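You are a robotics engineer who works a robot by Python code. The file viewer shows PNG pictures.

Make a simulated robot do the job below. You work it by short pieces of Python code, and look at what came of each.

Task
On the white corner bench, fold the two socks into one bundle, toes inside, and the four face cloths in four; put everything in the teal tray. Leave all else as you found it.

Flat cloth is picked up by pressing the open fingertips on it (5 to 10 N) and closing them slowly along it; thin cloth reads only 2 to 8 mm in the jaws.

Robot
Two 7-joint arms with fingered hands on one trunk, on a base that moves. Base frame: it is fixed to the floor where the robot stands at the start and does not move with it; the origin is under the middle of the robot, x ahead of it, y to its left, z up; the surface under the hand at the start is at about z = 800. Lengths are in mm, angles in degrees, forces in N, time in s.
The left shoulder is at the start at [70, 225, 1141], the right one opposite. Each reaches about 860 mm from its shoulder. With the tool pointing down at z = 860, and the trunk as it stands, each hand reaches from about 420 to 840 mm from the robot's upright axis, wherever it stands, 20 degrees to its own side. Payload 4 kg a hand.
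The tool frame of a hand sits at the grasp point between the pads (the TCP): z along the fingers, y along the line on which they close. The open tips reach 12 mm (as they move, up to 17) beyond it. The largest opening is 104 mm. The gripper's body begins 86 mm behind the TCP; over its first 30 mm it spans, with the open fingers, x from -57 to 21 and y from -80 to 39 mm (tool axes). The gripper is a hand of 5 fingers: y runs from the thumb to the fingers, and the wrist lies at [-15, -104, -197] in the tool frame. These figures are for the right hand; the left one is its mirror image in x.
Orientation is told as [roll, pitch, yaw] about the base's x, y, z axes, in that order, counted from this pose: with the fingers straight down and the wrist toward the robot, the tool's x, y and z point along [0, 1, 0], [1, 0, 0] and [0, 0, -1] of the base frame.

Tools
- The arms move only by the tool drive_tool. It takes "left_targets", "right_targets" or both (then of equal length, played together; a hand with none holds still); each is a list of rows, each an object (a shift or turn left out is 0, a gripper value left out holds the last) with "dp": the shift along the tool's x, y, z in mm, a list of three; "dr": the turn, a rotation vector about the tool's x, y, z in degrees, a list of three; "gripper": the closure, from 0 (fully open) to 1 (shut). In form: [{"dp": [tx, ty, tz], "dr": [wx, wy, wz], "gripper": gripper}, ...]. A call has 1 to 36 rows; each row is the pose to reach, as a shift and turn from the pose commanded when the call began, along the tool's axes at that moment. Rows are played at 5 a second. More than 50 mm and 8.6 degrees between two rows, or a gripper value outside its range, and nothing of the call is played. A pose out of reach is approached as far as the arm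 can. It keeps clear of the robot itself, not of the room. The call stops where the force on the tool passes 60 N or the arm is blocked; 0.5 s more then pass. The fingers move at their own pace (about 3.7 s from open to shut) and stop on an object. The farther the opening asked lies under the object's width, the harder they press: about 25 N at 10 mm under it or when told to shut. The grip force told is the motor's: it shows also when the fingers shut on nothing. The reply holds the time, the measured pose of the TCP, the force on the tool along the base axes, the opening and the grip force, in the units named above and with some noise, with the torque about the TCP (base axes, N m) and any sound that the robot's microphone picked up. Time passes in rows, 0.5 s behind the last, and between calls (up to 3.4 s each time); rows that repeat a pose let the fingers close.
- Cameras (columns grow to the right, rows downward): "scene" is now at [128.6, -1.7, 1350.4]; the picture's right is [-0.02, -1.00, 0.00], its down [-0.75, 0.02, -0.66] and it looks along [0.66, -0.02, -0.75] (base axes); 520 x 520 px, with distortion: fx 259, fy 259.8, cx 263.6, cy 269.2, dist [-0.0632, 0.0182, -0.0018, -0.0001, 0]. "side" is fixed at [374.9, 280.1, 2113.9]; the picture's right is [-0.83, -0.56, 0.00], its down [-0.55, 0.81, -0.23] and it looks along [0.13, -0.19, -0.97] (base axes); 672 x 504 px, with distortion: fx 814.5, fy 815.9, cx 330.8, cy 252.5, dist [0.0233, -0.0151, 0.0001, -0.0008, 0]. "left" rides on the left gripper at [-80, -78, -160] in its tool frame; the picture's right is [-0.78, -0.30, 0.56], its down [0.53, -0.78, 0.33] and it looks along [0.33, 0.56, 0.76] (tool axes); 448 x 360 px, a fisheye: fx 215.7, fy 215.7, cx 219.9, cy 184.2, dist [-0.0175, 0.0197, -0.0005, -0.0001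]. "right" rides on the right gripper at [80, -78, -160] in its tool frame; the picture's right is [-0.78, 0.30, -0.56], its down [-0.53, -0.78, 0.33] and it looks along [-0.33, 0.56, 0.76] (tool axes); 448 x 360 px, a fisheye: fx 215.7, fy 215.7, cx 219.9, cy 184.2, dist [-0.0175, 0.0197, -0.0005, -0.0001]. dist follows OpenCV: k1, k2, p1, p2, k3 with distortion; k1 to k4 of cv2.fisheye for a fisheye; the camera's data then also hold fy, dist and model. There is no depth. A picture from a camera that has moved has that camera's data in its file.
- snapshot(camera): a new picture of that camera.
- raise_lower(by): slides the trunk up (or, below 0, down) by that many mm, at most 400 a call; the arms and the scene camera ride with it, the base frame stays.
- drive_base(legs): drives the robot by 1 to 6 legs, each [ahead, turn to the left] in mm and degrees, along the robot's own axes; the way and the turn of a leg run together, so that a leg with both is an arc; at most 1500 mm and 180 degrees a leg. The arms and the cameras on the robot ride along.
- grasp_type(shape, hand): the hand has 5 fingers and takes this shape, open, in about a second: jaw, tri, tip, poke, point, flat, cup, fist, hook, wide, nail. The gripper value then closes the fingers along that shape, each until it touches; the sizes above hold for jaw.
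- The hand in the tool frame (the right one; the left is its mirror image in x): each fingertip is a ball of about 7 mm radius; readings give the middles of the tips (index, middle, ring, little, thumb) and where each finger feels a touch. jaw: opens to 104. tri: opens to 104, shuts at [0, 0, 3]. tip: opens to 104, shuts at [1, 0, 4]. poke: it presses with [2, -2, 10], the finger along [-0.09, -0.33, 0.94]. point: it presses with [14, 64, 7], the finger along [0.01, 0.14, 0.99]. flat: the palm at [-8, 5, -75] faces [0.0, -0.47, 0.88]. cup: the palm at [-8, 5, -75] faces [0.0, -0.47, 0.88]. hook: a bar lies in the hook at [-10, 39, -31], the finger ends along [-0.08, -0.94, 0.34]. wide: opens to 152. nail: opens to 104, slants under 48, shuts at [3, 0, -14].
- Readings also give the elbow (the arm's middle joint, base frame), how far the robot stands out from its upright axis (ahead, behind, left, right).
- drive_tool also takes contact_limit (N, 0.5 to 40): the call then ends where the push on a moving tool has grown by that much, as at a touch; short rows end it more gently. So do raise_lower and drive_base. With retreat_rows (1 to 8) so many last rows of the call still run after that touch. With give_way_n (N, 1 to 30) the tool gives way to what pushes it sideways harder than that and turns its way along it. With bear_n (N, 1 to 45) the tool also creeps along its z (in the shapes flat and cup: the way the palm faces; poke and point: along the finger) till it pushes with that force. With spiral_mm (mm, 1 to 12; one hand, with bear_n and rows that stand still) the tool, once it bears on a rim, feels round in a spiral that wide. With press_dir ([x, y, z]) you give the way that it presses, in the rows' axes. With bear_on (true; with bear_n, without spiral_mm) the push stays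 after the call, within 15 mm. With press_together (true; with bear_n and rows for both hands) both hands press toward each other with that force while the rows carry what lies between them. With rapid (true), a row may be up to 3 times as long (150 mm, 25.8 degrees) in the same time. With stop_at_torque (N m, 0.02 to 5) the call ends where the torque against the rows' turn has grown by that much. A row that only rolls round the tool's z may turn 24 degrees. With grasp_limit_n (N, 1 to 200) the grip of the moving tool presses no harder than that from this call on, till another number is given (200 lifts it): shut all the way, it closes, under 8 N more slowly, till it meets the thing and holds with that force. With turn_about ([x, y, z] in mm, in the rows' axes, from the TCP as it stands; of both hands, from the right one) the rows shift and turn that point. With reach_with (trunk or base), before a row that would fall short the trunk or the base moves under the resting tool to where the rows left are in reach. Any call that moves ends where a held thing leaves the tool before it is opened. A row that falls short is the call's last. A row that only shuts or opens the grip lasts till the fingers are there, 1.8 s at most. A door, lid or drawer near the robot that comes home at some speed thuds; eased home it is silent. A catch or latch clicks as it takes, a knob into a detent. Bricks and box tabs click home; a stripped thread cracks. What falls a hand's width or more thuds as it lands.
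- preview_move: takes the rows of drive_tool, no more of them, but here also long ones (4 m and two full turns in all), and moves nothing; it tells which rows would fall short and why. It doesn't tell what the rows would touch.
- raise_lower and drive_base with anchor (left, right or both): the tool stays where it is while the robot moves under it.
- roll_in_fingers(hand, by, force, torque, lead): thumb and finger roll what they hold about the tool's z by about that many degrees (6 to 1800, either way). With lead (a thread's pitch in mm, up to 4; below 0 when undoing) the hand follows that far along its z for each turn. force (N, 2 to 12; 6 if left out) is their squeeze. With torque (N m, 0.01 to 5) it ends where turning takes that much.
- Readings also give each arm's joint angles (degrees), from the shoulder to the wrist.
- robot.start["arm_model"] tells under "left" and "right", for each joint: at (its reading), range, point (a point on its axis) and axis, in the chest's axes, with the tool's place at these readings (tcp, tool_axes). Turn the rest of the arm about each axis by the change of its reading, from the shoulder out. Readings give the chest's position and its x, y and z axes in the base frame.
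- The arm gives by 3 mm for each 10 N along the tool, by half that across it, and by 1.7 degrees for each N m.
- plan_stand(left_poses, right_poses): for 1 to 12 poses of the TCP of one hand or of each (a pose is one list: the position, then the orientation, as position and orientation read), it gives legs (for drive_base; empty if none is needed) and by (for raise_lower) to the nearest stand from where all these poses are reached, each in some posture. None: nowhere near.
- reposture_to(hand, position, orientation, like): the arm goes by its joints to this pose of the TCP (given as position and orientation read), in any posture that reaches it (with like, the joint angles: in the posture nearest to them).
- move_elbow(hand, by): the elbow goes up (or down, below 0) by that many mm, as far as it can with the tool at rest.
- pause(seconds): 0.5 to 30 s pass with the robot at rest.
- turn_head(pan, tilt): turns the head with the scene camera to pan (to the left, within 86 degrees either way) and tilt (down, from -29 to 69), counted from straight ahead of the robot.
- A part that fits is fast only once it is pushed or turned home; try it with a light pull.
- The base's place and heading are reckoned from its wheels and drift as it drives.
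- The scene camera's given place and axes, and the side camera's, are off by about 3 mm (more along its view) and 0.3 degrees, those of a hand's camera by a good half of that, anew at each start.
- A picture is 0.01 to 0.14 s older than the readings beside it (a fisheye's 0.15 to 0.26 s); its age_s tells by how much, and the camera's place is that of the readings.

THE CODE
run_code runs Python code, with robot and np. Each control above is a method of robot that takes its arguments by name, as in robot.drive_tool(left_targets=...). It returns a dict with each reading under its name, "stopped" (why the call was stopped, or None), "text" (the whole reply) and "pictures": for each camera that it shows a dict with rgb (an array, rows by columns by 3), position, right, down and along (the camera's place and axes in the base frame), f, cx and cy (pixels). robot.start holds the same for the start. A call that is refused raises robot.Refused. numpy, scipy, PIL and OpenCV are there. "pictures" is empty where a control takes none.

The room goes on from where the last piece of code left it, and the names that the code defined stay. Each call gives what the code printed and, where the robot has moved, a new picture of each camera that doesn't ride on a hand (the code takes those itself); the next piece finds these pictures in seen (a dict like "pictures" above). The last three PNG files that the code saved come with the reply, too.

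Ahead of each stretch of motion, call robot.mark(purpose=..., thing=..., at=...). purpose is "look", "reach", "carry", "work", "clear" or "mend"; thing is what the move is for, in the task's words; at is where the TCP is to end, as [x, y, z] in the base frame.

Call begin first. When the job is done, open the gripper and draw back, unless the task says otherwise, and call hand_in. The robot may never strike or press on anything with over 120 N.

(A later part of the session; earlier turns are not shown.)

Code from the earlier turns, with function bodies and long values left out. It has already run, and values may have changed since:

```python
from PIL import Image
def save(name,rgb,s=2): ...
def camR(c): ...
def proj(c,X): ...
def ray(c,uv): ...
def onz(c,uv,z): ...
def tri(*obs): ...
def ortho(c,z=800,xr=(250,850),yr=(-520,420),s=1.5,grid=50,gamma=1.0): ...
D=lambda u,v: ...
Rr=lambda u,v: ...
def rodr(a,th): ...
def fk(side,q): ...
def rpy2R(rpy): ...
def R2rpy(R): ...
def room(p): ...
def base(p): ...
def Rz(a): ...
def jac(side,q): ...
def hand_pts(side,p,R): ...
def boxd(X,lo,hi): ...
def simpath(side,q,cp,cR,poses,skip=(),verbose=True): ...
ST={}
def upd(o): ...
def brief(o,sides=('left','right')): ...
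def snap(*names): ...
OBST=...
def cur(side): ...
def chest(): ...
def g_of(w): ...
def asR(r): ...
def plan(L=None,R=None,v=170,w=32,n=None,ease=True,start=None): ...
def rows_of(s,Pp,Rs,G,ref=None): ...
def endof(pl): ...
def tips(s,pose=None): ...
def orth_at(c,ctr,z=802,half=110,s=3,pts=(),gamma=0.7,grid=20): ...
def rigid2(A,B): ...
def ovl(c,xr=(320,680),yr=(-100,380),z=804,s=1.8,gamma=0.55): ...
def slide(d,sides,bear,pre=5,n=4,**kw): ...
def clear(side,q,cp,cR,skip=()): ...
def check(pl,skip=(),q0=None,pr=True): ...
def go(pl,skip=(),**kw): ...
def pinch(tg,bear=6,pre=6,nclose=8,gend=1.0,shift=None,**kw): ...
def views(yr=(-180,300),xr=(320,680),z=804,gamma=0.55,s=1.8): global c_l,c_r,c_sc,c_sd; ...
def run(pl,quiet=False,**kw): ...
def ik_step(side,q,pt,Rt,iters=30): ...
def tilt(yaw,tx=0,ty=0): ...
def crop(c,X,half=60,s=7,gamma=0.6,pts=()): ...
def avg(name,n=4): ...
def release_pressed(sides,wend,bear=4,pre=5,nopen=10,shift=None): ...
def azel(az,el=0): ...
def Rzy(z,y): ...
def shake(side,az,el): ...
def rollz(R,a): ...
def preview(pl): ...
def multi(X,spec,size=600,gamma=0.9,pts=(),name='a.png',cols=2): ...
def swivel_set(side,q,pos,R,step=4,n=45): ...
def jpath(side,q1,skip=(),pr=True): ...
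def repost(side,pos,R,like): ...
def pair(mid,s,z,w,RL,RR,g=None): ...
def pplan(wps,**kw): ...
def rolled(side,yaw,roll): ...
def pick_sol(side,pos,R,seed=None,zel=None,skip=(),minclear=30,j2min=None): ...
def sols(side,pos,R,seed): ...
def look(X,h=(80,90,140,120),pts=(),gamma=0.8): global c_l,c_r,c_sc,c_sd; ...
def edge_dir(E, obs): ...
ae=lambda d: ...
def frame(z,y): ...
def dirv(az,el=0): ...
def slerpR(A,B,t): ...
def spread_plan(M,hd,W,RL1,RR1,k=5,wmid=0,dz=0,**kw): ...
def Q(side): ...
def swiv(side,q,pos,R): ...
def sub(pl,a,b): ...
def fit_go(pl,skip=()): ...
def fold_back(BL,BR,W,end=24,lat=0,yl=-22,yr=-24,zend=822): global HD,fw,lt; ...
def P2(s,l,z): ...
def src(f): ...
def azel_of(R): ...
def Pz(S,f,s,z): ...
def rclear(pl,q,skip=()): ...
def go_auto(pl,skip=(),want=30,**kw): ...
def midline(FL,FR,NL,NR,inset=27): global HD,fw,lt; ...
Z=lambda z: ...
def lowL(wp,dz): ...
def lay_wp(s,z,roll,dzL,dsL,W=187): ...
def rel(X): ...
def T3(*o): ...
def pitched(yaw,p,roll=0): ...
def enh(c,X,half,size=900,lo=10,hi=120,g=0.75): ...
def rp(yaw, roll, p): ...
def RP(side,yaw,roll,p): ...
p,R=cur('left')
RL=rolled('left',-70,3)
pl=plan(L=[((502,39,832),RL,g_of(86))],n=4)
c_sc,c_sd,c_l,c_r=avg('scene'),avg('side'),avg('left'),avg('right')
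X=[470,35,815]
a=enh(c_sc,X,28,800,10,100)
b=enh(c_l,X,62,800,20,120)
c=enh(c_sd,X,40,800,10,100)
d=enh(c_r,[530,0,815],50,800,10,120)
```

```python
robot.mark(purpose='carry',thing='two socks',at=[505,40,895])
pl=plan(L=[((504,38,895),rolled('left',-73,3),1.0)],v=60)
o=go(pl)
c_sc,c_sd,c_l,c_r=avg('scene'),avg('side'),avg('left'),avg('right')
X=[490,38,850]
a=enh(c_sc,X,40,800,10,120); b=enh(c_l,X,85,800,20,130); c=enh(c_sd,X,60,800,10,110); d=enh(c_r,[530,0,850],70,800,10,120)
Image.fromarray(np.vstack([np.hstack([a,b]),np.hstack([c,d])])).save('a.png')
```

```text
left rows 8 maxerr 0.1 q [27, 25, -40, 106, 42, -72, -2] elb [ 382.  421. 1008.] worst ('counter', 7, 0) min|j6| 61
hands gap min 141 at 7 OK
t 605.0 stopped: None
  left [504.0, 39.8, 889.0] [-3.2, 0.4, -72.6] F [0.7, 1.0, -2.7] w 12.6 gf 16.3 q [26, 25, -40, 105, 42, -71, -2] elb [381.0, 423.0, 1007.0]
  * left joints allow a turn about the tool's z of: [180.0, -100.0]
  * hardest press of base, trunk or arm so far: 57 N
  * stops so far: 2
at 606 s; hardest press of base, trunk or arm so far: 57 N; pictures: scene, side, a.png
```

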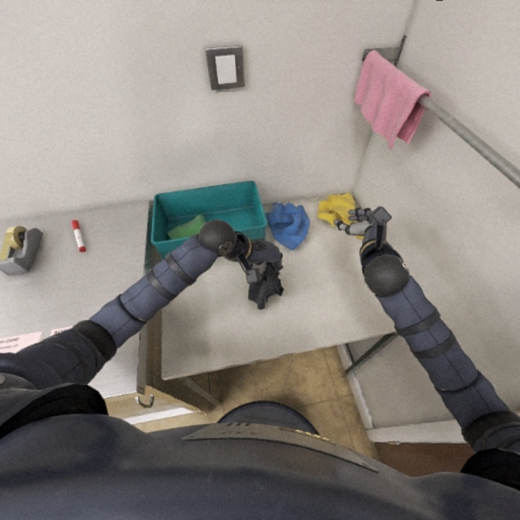

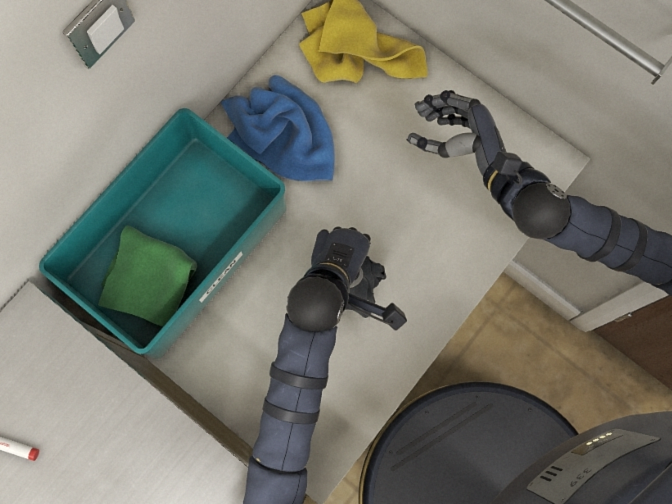

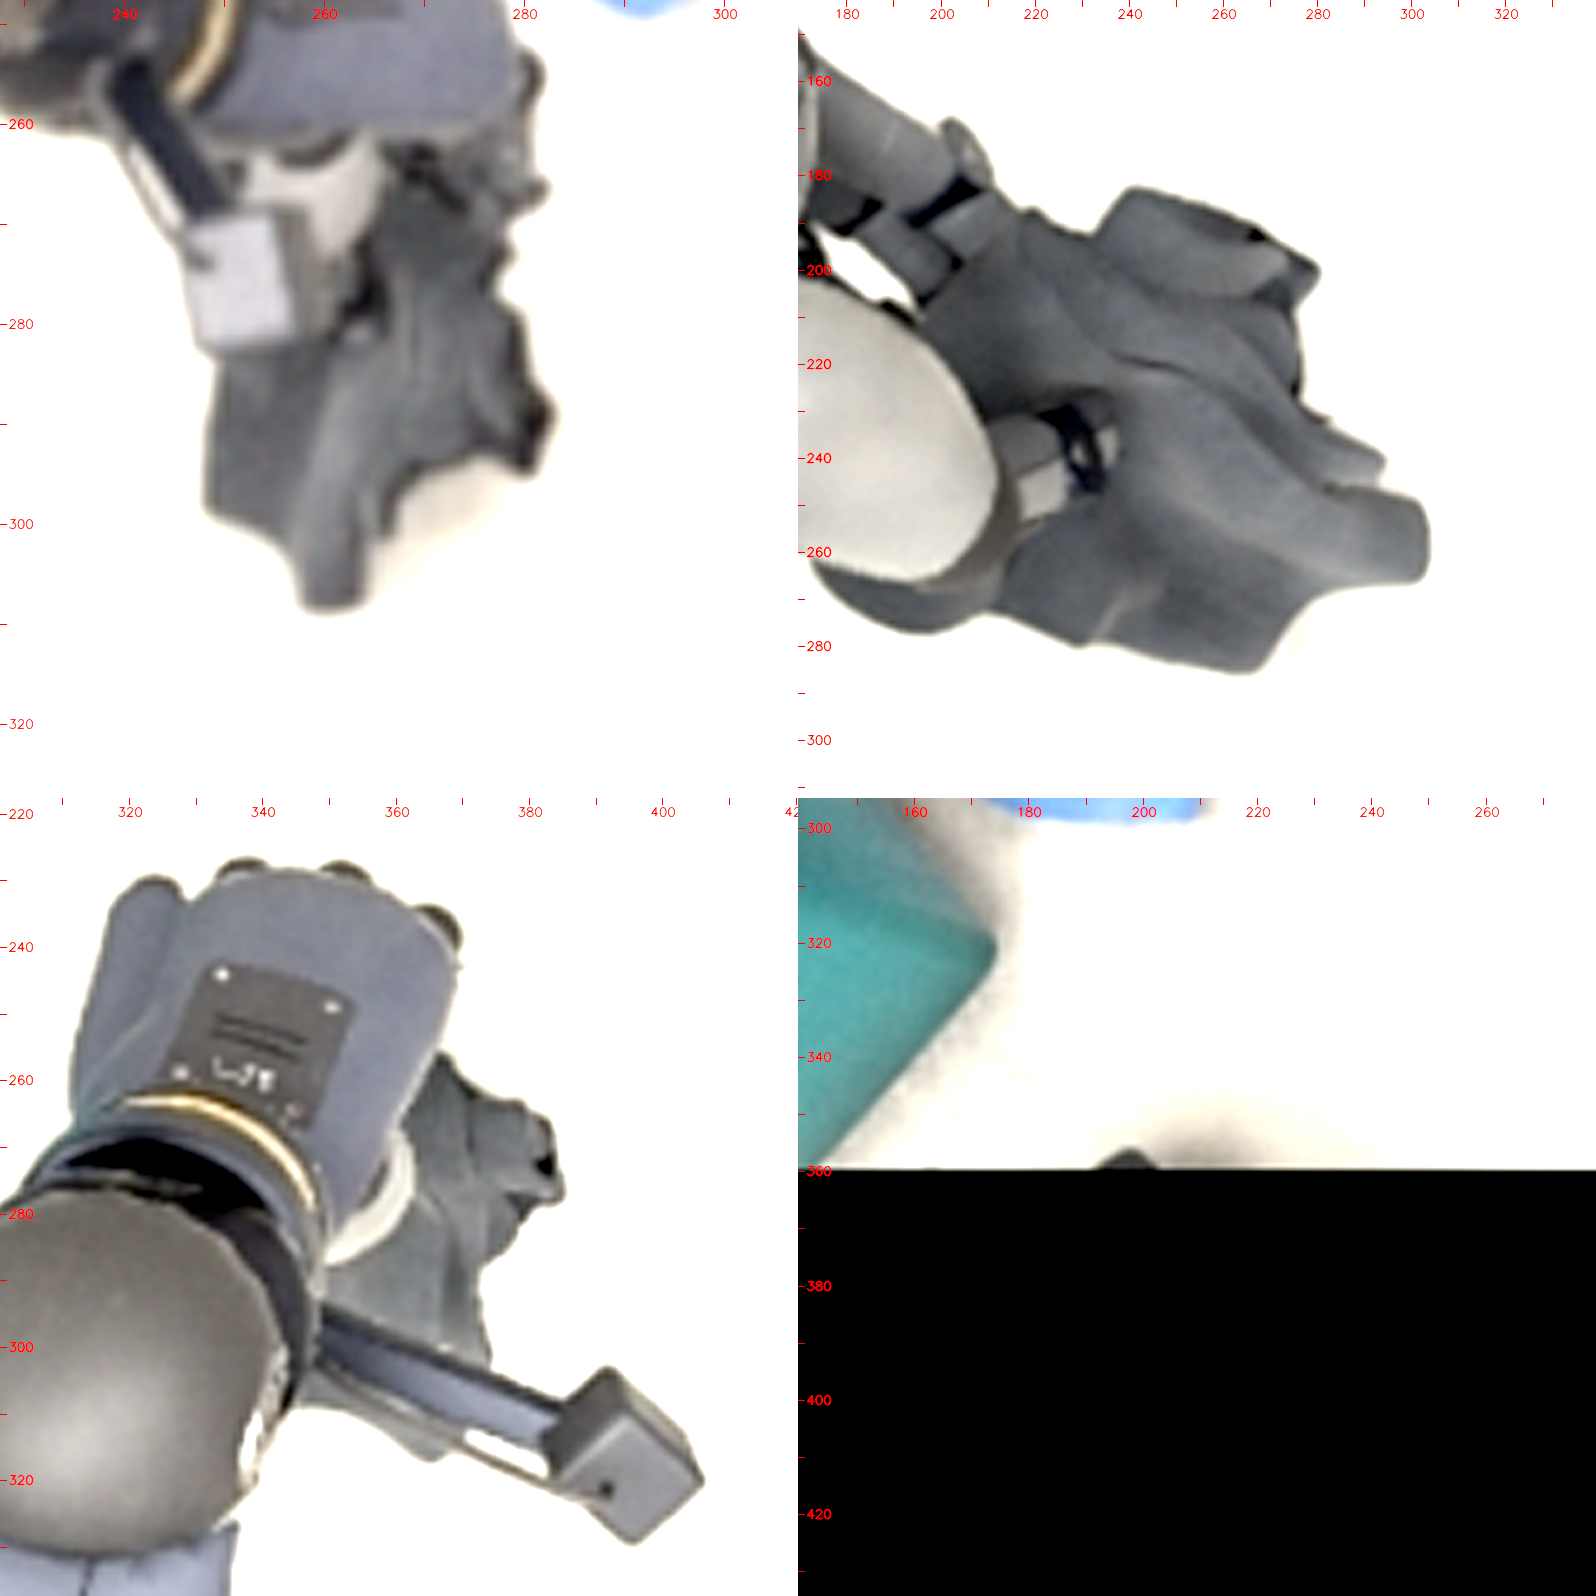

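```python
print({k:v for k,v in OBST.items()} if len(str(OBST))<1500 else OBST.keys())
YT=-92
wp1=[((530,55,975),pitched(-78,6,0),1.0),((630,105,1025),pitched(-86,18,5),1.0),((725,142,1015),pitched(YT,27,7),1.0),((746,152,965),pitched(YT,30,8),1.0)]
wp2=[((748,153,915),pitched(YT,30,8),1.0),((748,143,884),pitched(YT,28,8),1.0),((747,120,862),pitched(YT,22,8),1.0),((746,98,846),pitched(YT,16,8),1.0),((745,88,838),pitched(YT,13,8),1.0)]
wp3=[((744,70,843),pitched(YT,6,8),g_of(50)),((744,66,885),pitched(YT,2,8),g_of(58))]
for w_ in (wp1,wp1+wp2,wp1+wp2+wp3):
    r=check(plan(L=w_,v=120))
for w_ in wp2+wp3:
    H_=hand_pts('left',np.array(w_[0],float),w_[1]); m=H_[0][:,2]-H_[1]<918
    print(w_[0],'min y below rim',np.round((H_[0][m,1]-H_[1][m]).min()) if m.any() else None,'min x',np.round((H_[0][m,0]-H_[1][m]).min()) if m.any() else None)
```

```text
{'wallR': ([-2000, -2000, 0], [2000, -339, 3000]), 'wallB': ([873, -2000, 0], [2000, 2000, 3000]), 'counter': ([272, 396, 0], [900, 2000, 897]), 'rail': ([320, -262, 1240], [868, -236, 1268]), 'brk': ([317, -340, 1238], [329, -236, 1275]), 'pink': ([610, -275, 1130], [865, -236, 1268]), 'trayF': ([657, 46, 800], [665, 382, 915]), 'trayR': ([657, 46, 800], [872, 53, 915]), 'trayL': ([657, 375, 800], [872, 382, 915]), 'trayB': ([865, 46, 800], [872, 382, 915])}
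left rows 17 maxerr 0.1 q [64, 22, -48, 55, 52, -89, -48] elb [ 500.  350. 1150.] worst ('counter', 26, 0) min|j6| 73
hands gap min 134 at 2 OK
left rows 24 maxerr 0.1 q [57, 13, -42, 36, 59, -64, -64] elb [ 474.  311. 1108.] worst ('counter', 26, 0) min|j6| 64
hands gap min 134 at 2 OK
left rows 33 maxerr 0.1 q [55, 17, -37, 45, 66, -66, -65] elb [ 474.  333. 1102.] worst ('trayR', 25, 29) min|j6| 62
hands gap min 134 at 2 OK
(748, 153, 915) min y below rim 116.0 min x 732.0
(748, 143, 884) min y below rim 70.0 min x 714.0
(747, 120, 862) min y below rim 52.0 min x 713.0
(746, 98, 846) min y below rim 35.0 min x 708.0
(745, 88, 838) min y below rim 28.0 min x 707.0
(744, 70, 843) min y below rim 17.0 min x 706.0
(744, 66, 885) min y below rim 22.0 min x 727.0
at 606 s; hardest press of base, trunk or arm so far: 57 N; pictures: none, as the robot has not moved
```

```python
robot.mark(purpose='carry',thing='two socks',at=[744,140,925])
wp1=[((530,55,975),pitched(-78,6,0),1.0),((630,100,1025),pitched(-86,18,5),1.0),((722,132,1012),pitched(YT,27,7),1.0),((742,140,965),pitched(YT,30,8),1.0),((744,141,925),pitched(YT,30,8),1.0)]
o=go(plan(L=wp1,v=120))
look([750,140,860],h=(60,90,130,110),gamma=0.6)
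```

```text
left rows 19 maxerr 0.1 q [62, 19, -49, 51, 51, -84, -49] elb [ 493.  337. 1137.] worst ('counter', 26, 0) min|j6| 73
hands gap min 135 at 2 OK
t 610.3 stopped: None
  left [744.5, 139.7, 924.3] [9.3, 29.8, -87.7] F [-1.8, 0.3, -1.2] w 12.2 gf 16.1 q [62, 19, -49, 50, 50, -84, -49] elb [493.0, 336.0, 1137.0]
  * left joints allow a turn about the tool's z of: [20.0, -140.0]
  * hardest press of base, trunk or arm so far: 57 N
  * stops so far: 2
at 611 s; hardest press of base, trunk or arm so far: 57 N; pictures: scene, side, a.png
```

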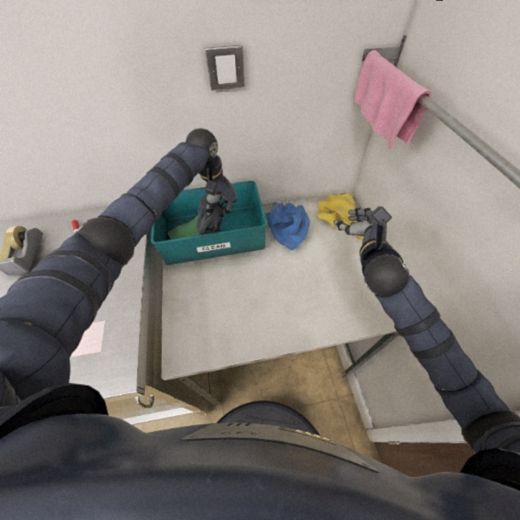

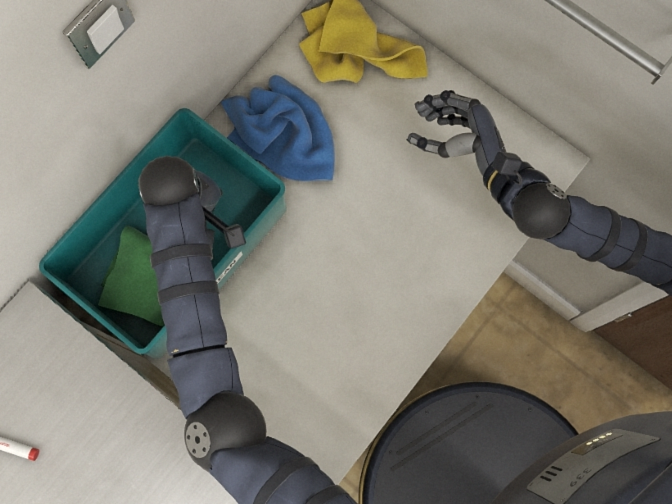

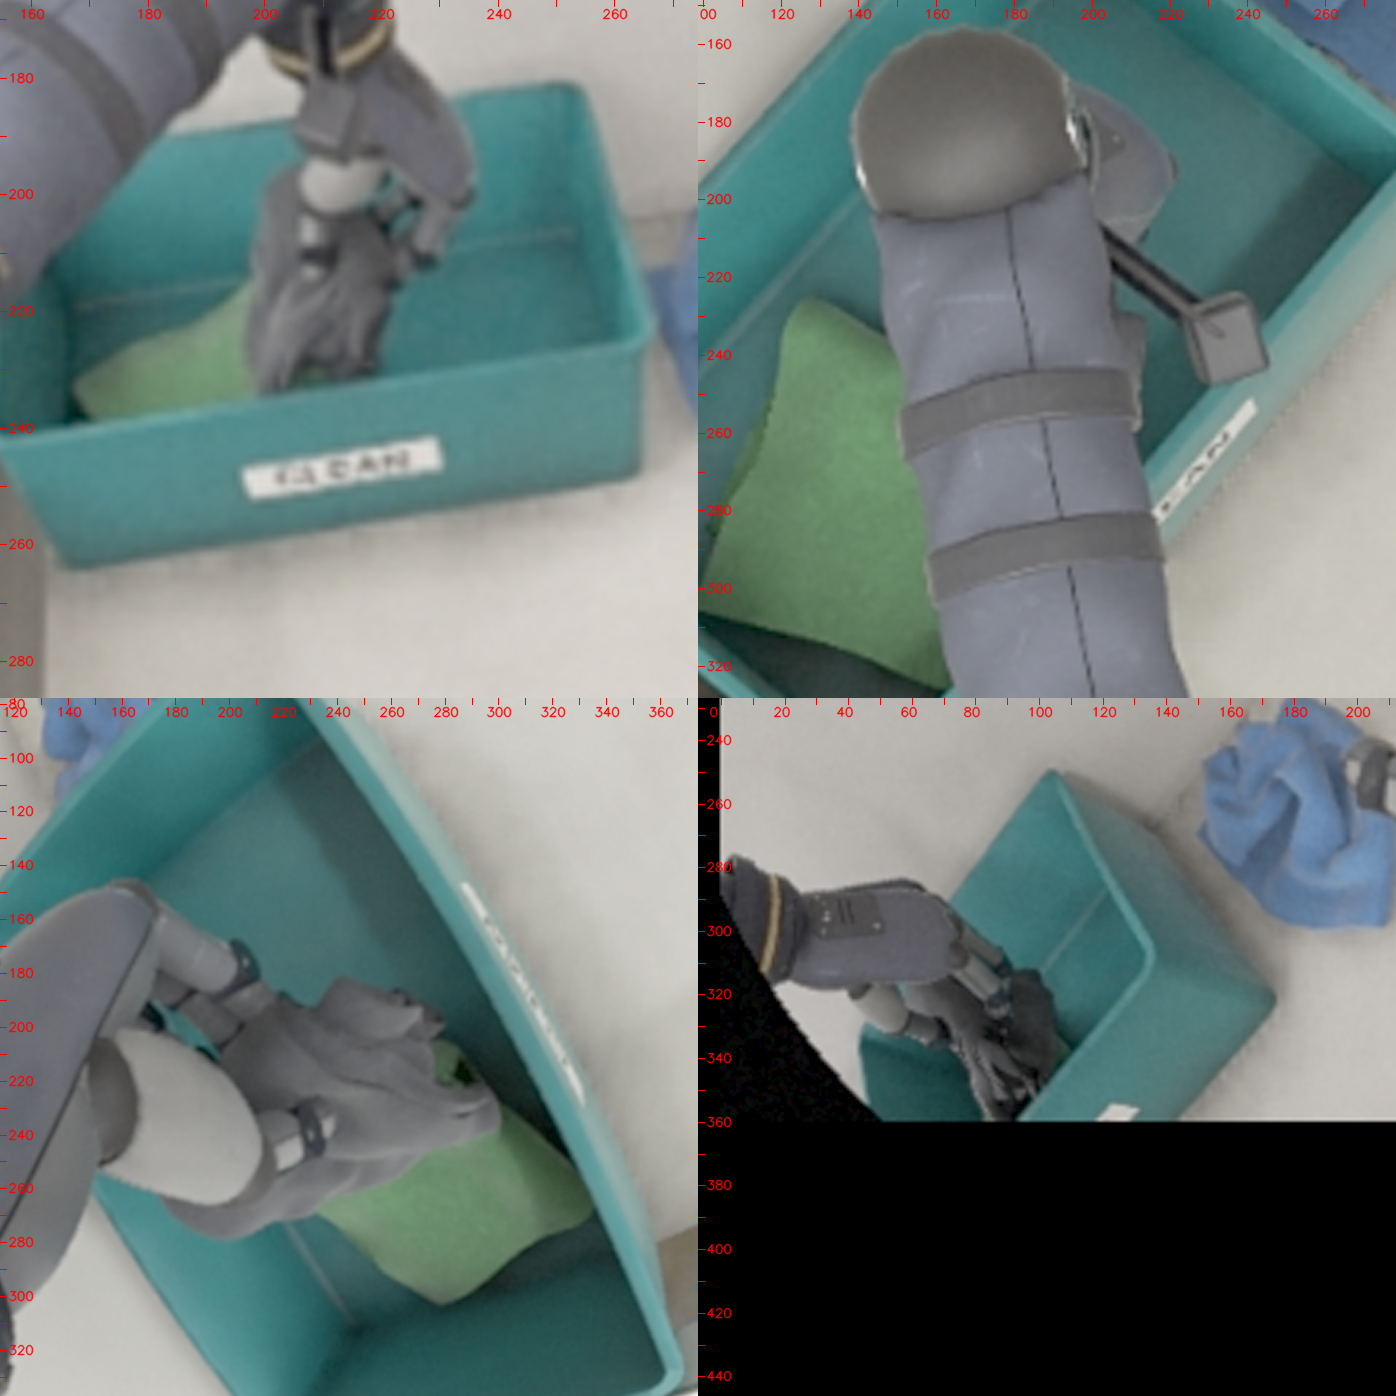

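```python
robot.mark(purpose='carry',thing='two socks',at=[743,76,836])
wp2=[((746,135,890),pitched(YT,35,8),1.0),((746,120,864),pitched(YT,34,8),1.0),((745,96,846),pitched(YT,26,7),1.0),((744,76,835),pitched(YT,18,6),1.0)]
o=go(plan(L=wp2,v=70,w=22),contact_limit=None) if False else go(plan(L=wp2,v=70,w=22))
look([750,100,830],h=(50,80,130,90),gamma=0.55)
```

```text
left rows 11 maxerr 0.1 q [63, 6, -44, 20, 57, -63, -66] elb [ 476.  262. 1138.] worst ('trayR', 20, 10) min|j6| 63
hands gap min 234 at 5 OK
t 613.5 stopped: None
  left [743.8, 76.6, 836.3] [6.2, 18.1, -89.8] F [-0.9, 1.7, 2.3] w 12.2 gf 15.4 q [63, 6, -43, 20, 56, -64, -66] elb [476.0, 262.0, 1137.0]
  * left joints allow a turn about the tool's z of: [0.0, -120.0]
  * hardest press of base, trunk or arm so far: 57 N
  * stops so far: 2
at 614 s; hardest press of base, trunk or arm so far: 57 N; pictures: scene, side, a.png
```

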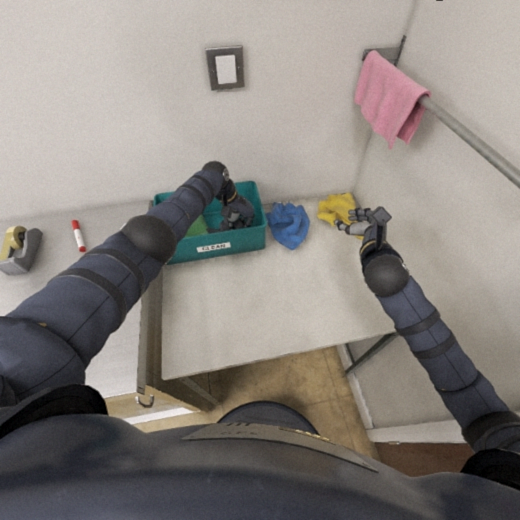

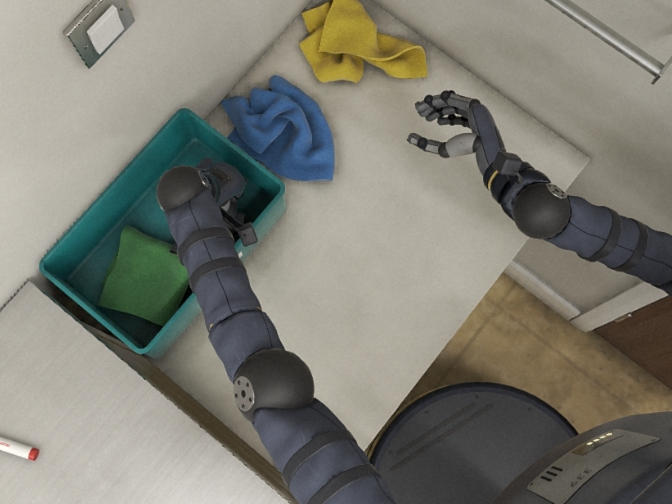

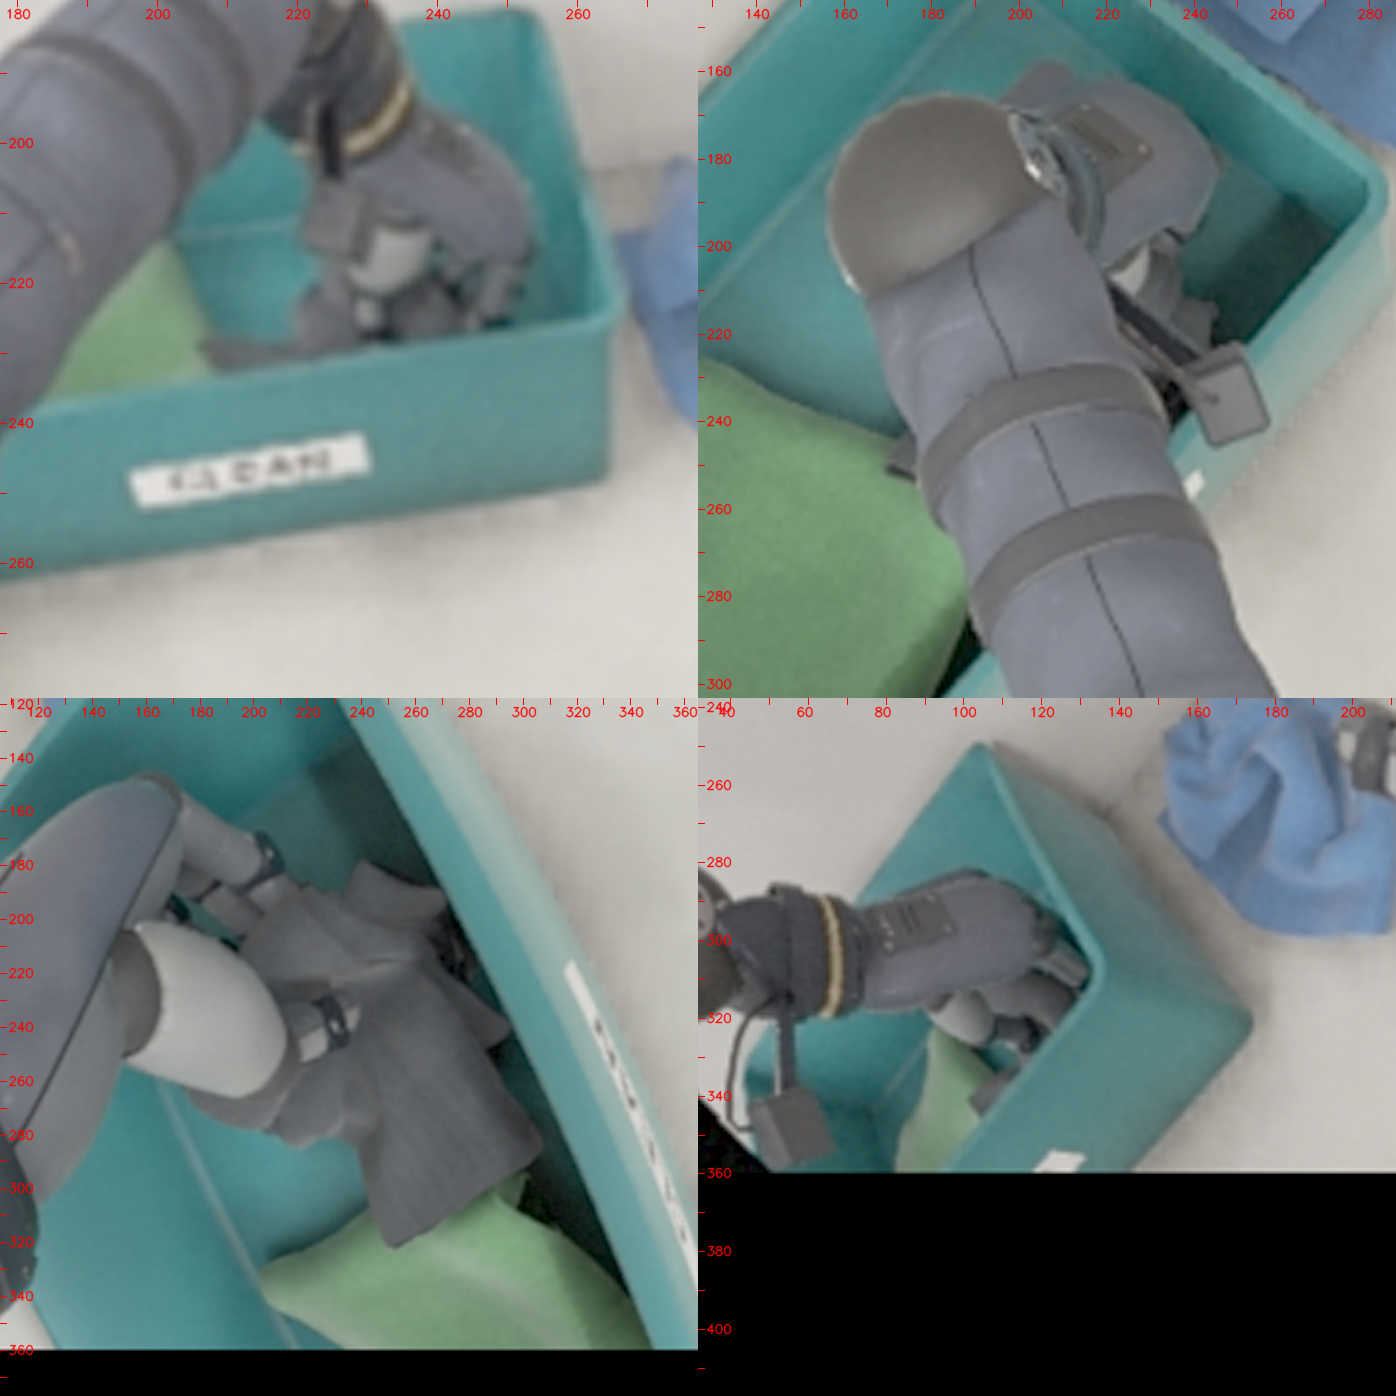

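```python
X=[725,85,820]
a=enh(c_l,X,70,900,10,110); b=enh(c_sd,[730,70,820],40,900,5,90)
Image.fromarray(np.hstack([a,b])).save('a.png')
for px in [(240,178),(268,190),(294,243),(307,281),(253,321),(217,284)]:
    print(px,[np.round(onz(c_l,px,z)).tolist() for z in (806,820,835)])
```

```text
(240, 178) [[720.0, 41.0, 806.0], [715.0, 46.0, 820.0], [709.0, 51.0, 835.0]]
(268, 190) [[702.0, 68.0, 806.0], [698.0, 71.0, 820.0], [694.0, 73.0, 835.0]]
(294, 243) [[707.0, 124.0, 806.0], [703.0, 123.0, 820.0], [698.0, 121.0, 835.0]]
(307, 281) [[715.0, 164.0, 806.0], [710.0, 160.0, 820.0], [705.0, 155.0, 835.0]]
(253, 321) [[792.0, 184.0, 806.0], [782.0, 178.0, 820.0], [771.0, 172.0, 835.0]]
(217, 284) [[810.0, 126.0, 806.0], [798.0, 125.0, 820.0], [786.0, 123.0, 835.0]]
at 614 s; hardest press of base, trunk or arm so far: 57 N; pictures: a.png
```

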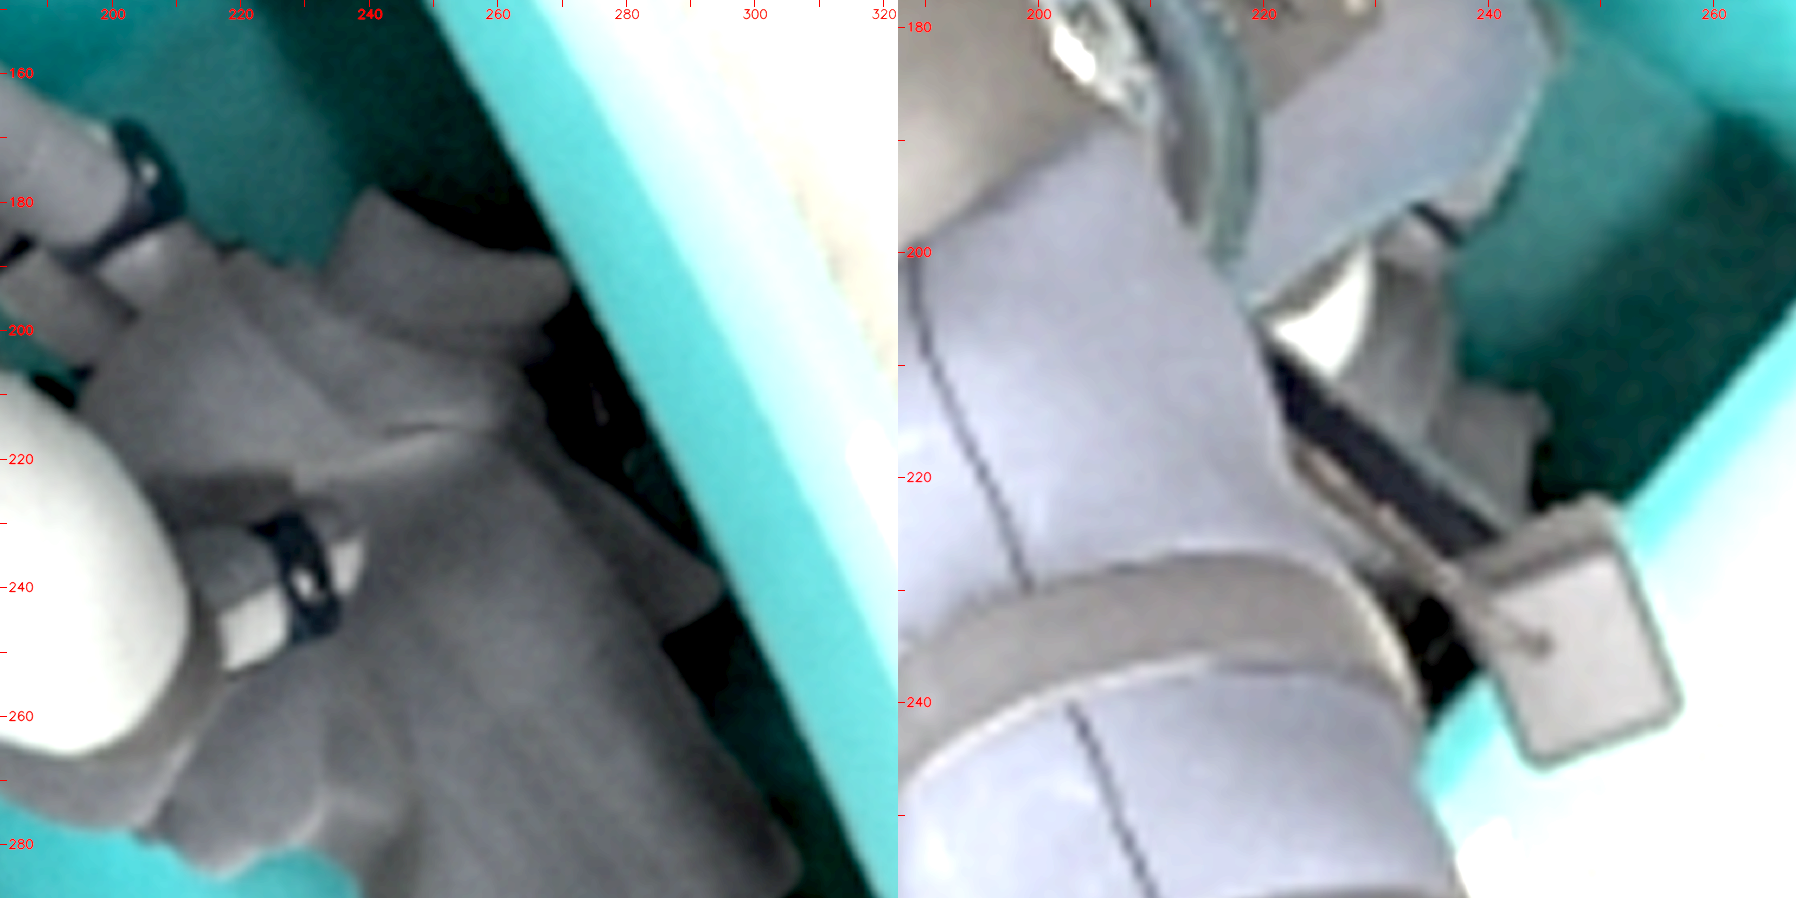

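```python
robot.mark(purpose='clear',thing='two socks',at=[735,62,930])
pl=plan(L=[((743,57,839),pitched(YT,9,6),g_of(50))],n=9,ease=False)
o=go(pl)
pl=plan(L=[((741,53,868),pitched(YT,5,6),g_of(58)),((735,60,935),pitched(YT,4,6),g_of(60))],v=70)
o=go(pl)
look([750,90,820],h=(50,80,110,90),gamma=0.55)
```

```text
left rows 9 maxerr 0.1 q [60, 8, -38, 23, 61, -62, -71] elb [ 474.  275. 1126.] worst ('trayR', 9, 8) min|j6| 62
hands gap min 244 at 0 OK
t 615.8 stopped: None
  left [743.6, 57.7, 837.8] [6.1, 9.0, -91.1] F [-0.9, 2.8, 0.2] w 50.0 gf 0.0 q [61, 7, -38, 23, 61, -62, -71] elb [475.0, 274.0, 1126.0]
  * left_touch: [-, [11.3, 63.3, -36.8], -, -, -]
  * left joints allow a turn about the tool's z of: [0.0, -120.0]
  * hardest press of base, trunk or arm so far: 57 N
  * stops so far: 2
left rows 9 maxerr 0.2 q [57, 17, -36, 51, 62, -74, -57] elb [ 481.  333. 1114.] worst ('trayR', 8, 1) min|j6| 62
hands gap min 242 at 7 OK
t 618.1 stopped: None
  left [734.7, 59.7, 934.6] [5.9, 4.1, -91.9] F [-0.9, 0.0, -1.3] w 59.2 gf 0.0 q [58, 18, -37, 50, 64, -73, -58] elb [483.0, 333.0, 1117.0]
  * left joints allow a turn about the tool's z of: [20.0, -150.0]
  * hardest press of base, trunk or arm so far: 57 N
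  * stops so far: 2
at 618 s; hardest press of base, trunk or arm so far: 57 N; pictures: scene, side, a.png
```

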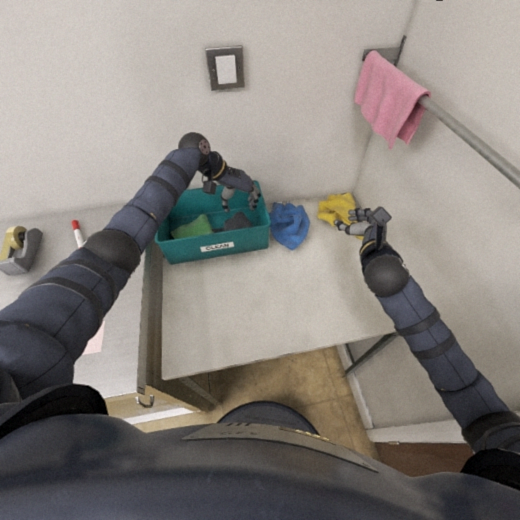

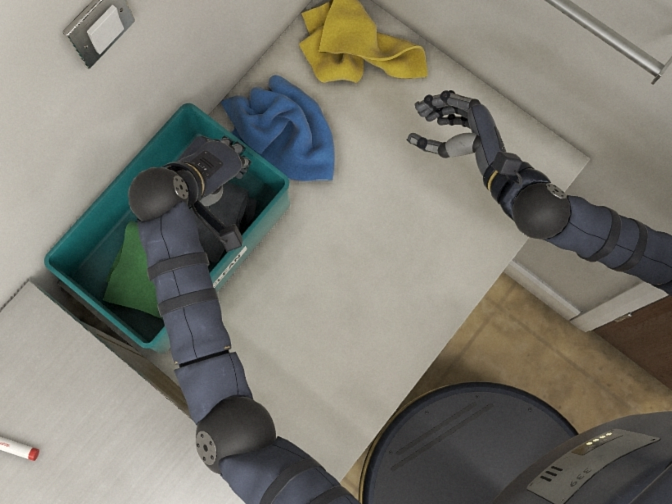

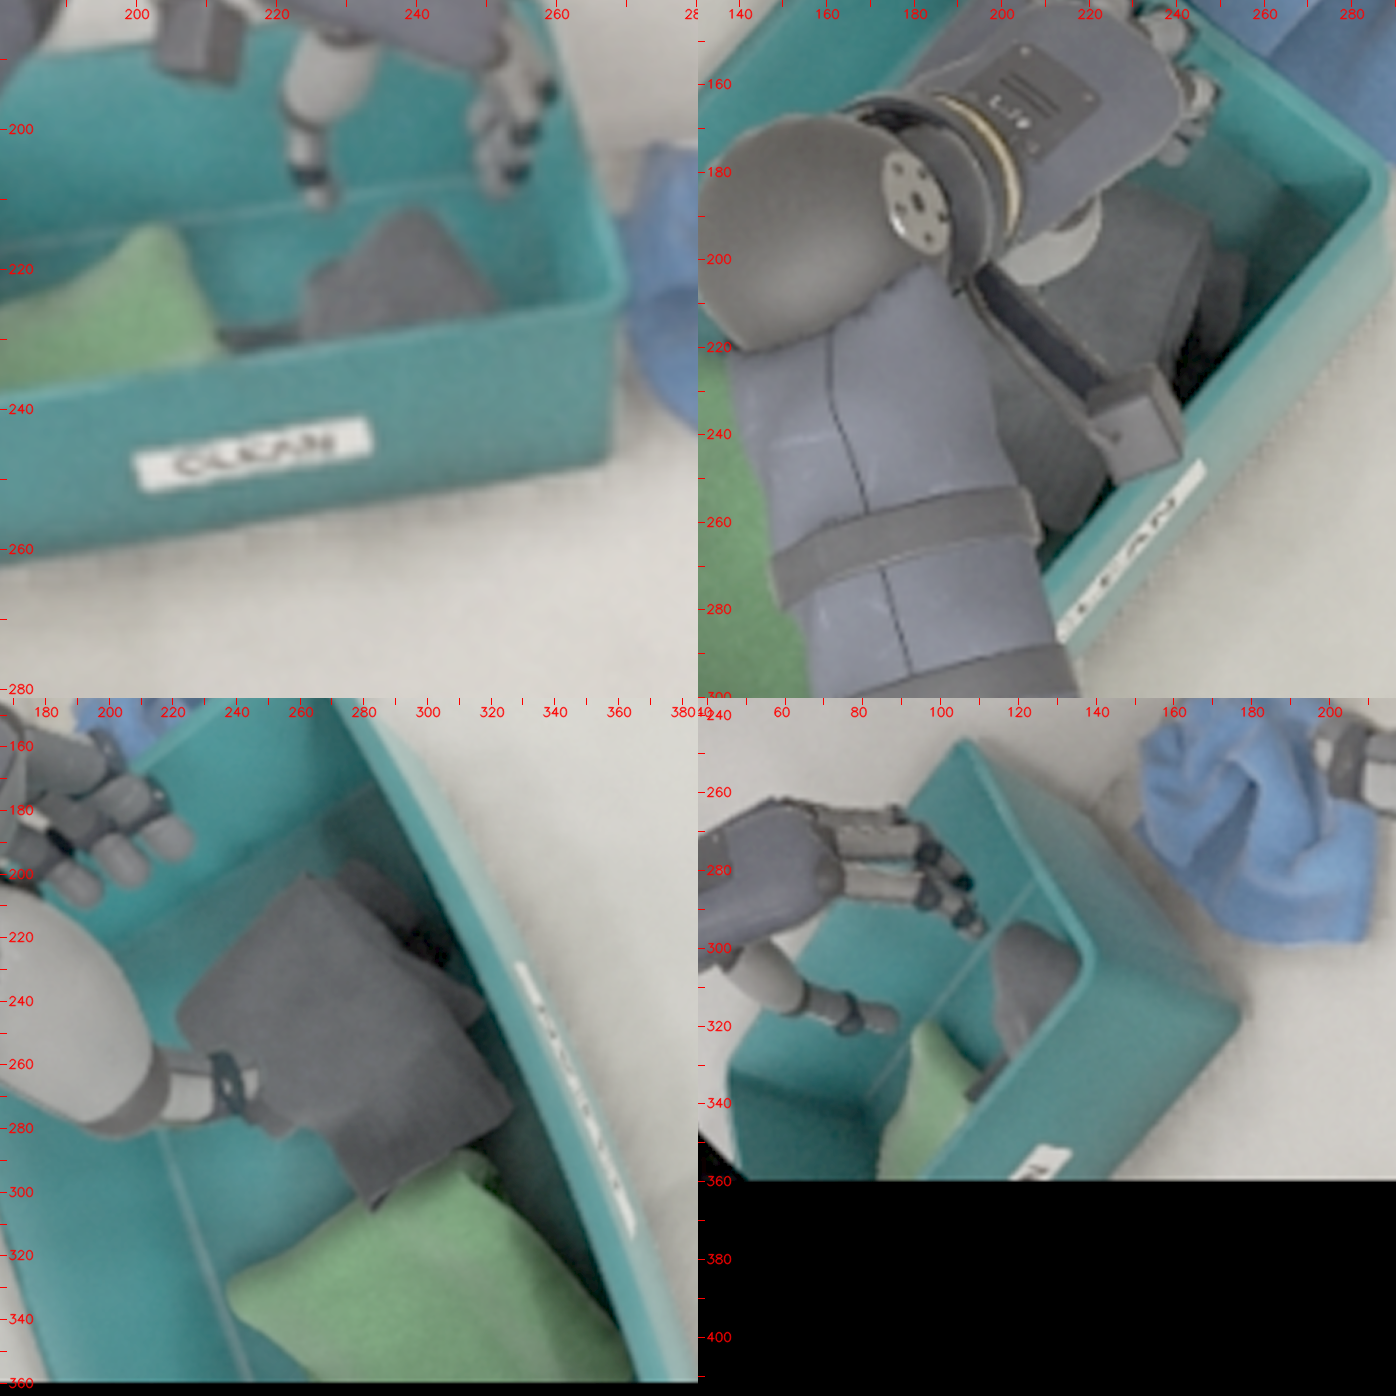

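```python
c_sc,c_sd,c_l,c_r=avg('scene'),avg('side'),avg('left'),avg('right')
X=[750,85,825]
a=enh(c_l,X,65,900,5,110); b=enh(c_sd,[740,70,825],50,900,5,90)
Image.fromarray(np.hstack([a,b])).save('a.png')
print('foldnear',tri((c_l,(262,200)),(c_sd,(248,192))))
print('foldfar',tri((c_l,(221,243)),(c_sc,(240,212)),(c_r,(120,295))))
for px in [(190,103),(290,180),(150,350),(45,260)]: print(px,onz(c_sd,px,914).round())
for px in [(187,107),(286,184),(145,356),(40,268)]: print('old',px,onz(c_sd,px,914).round())
save('sd.png',c_sd['rgb'][60:400,20:460],4)
```

```text
foldnear (array([725.4,  19. , 835.1]), [0.7, 0.5])
foldfar (array([803.9,  43.4, 847.9]), [1.3, 0.5, 0.9])
(190, 103) [864. -33. 914.]
(290, 180) [661. -17. 914.]
(150, 350) [682. 313. 914.]
(45, 260) [894. 293. 914.]
old (187, 107) [864. -25. 914.]
old (286, 184) [663.  -9. 914.]
old (145, 356) [682. 324. 914.]
old (40, 268) [892. 307. 914.]
at 618 s; hardest press of base, trunk or arm so far: 57 N; pictures: a.png, sd.png
```

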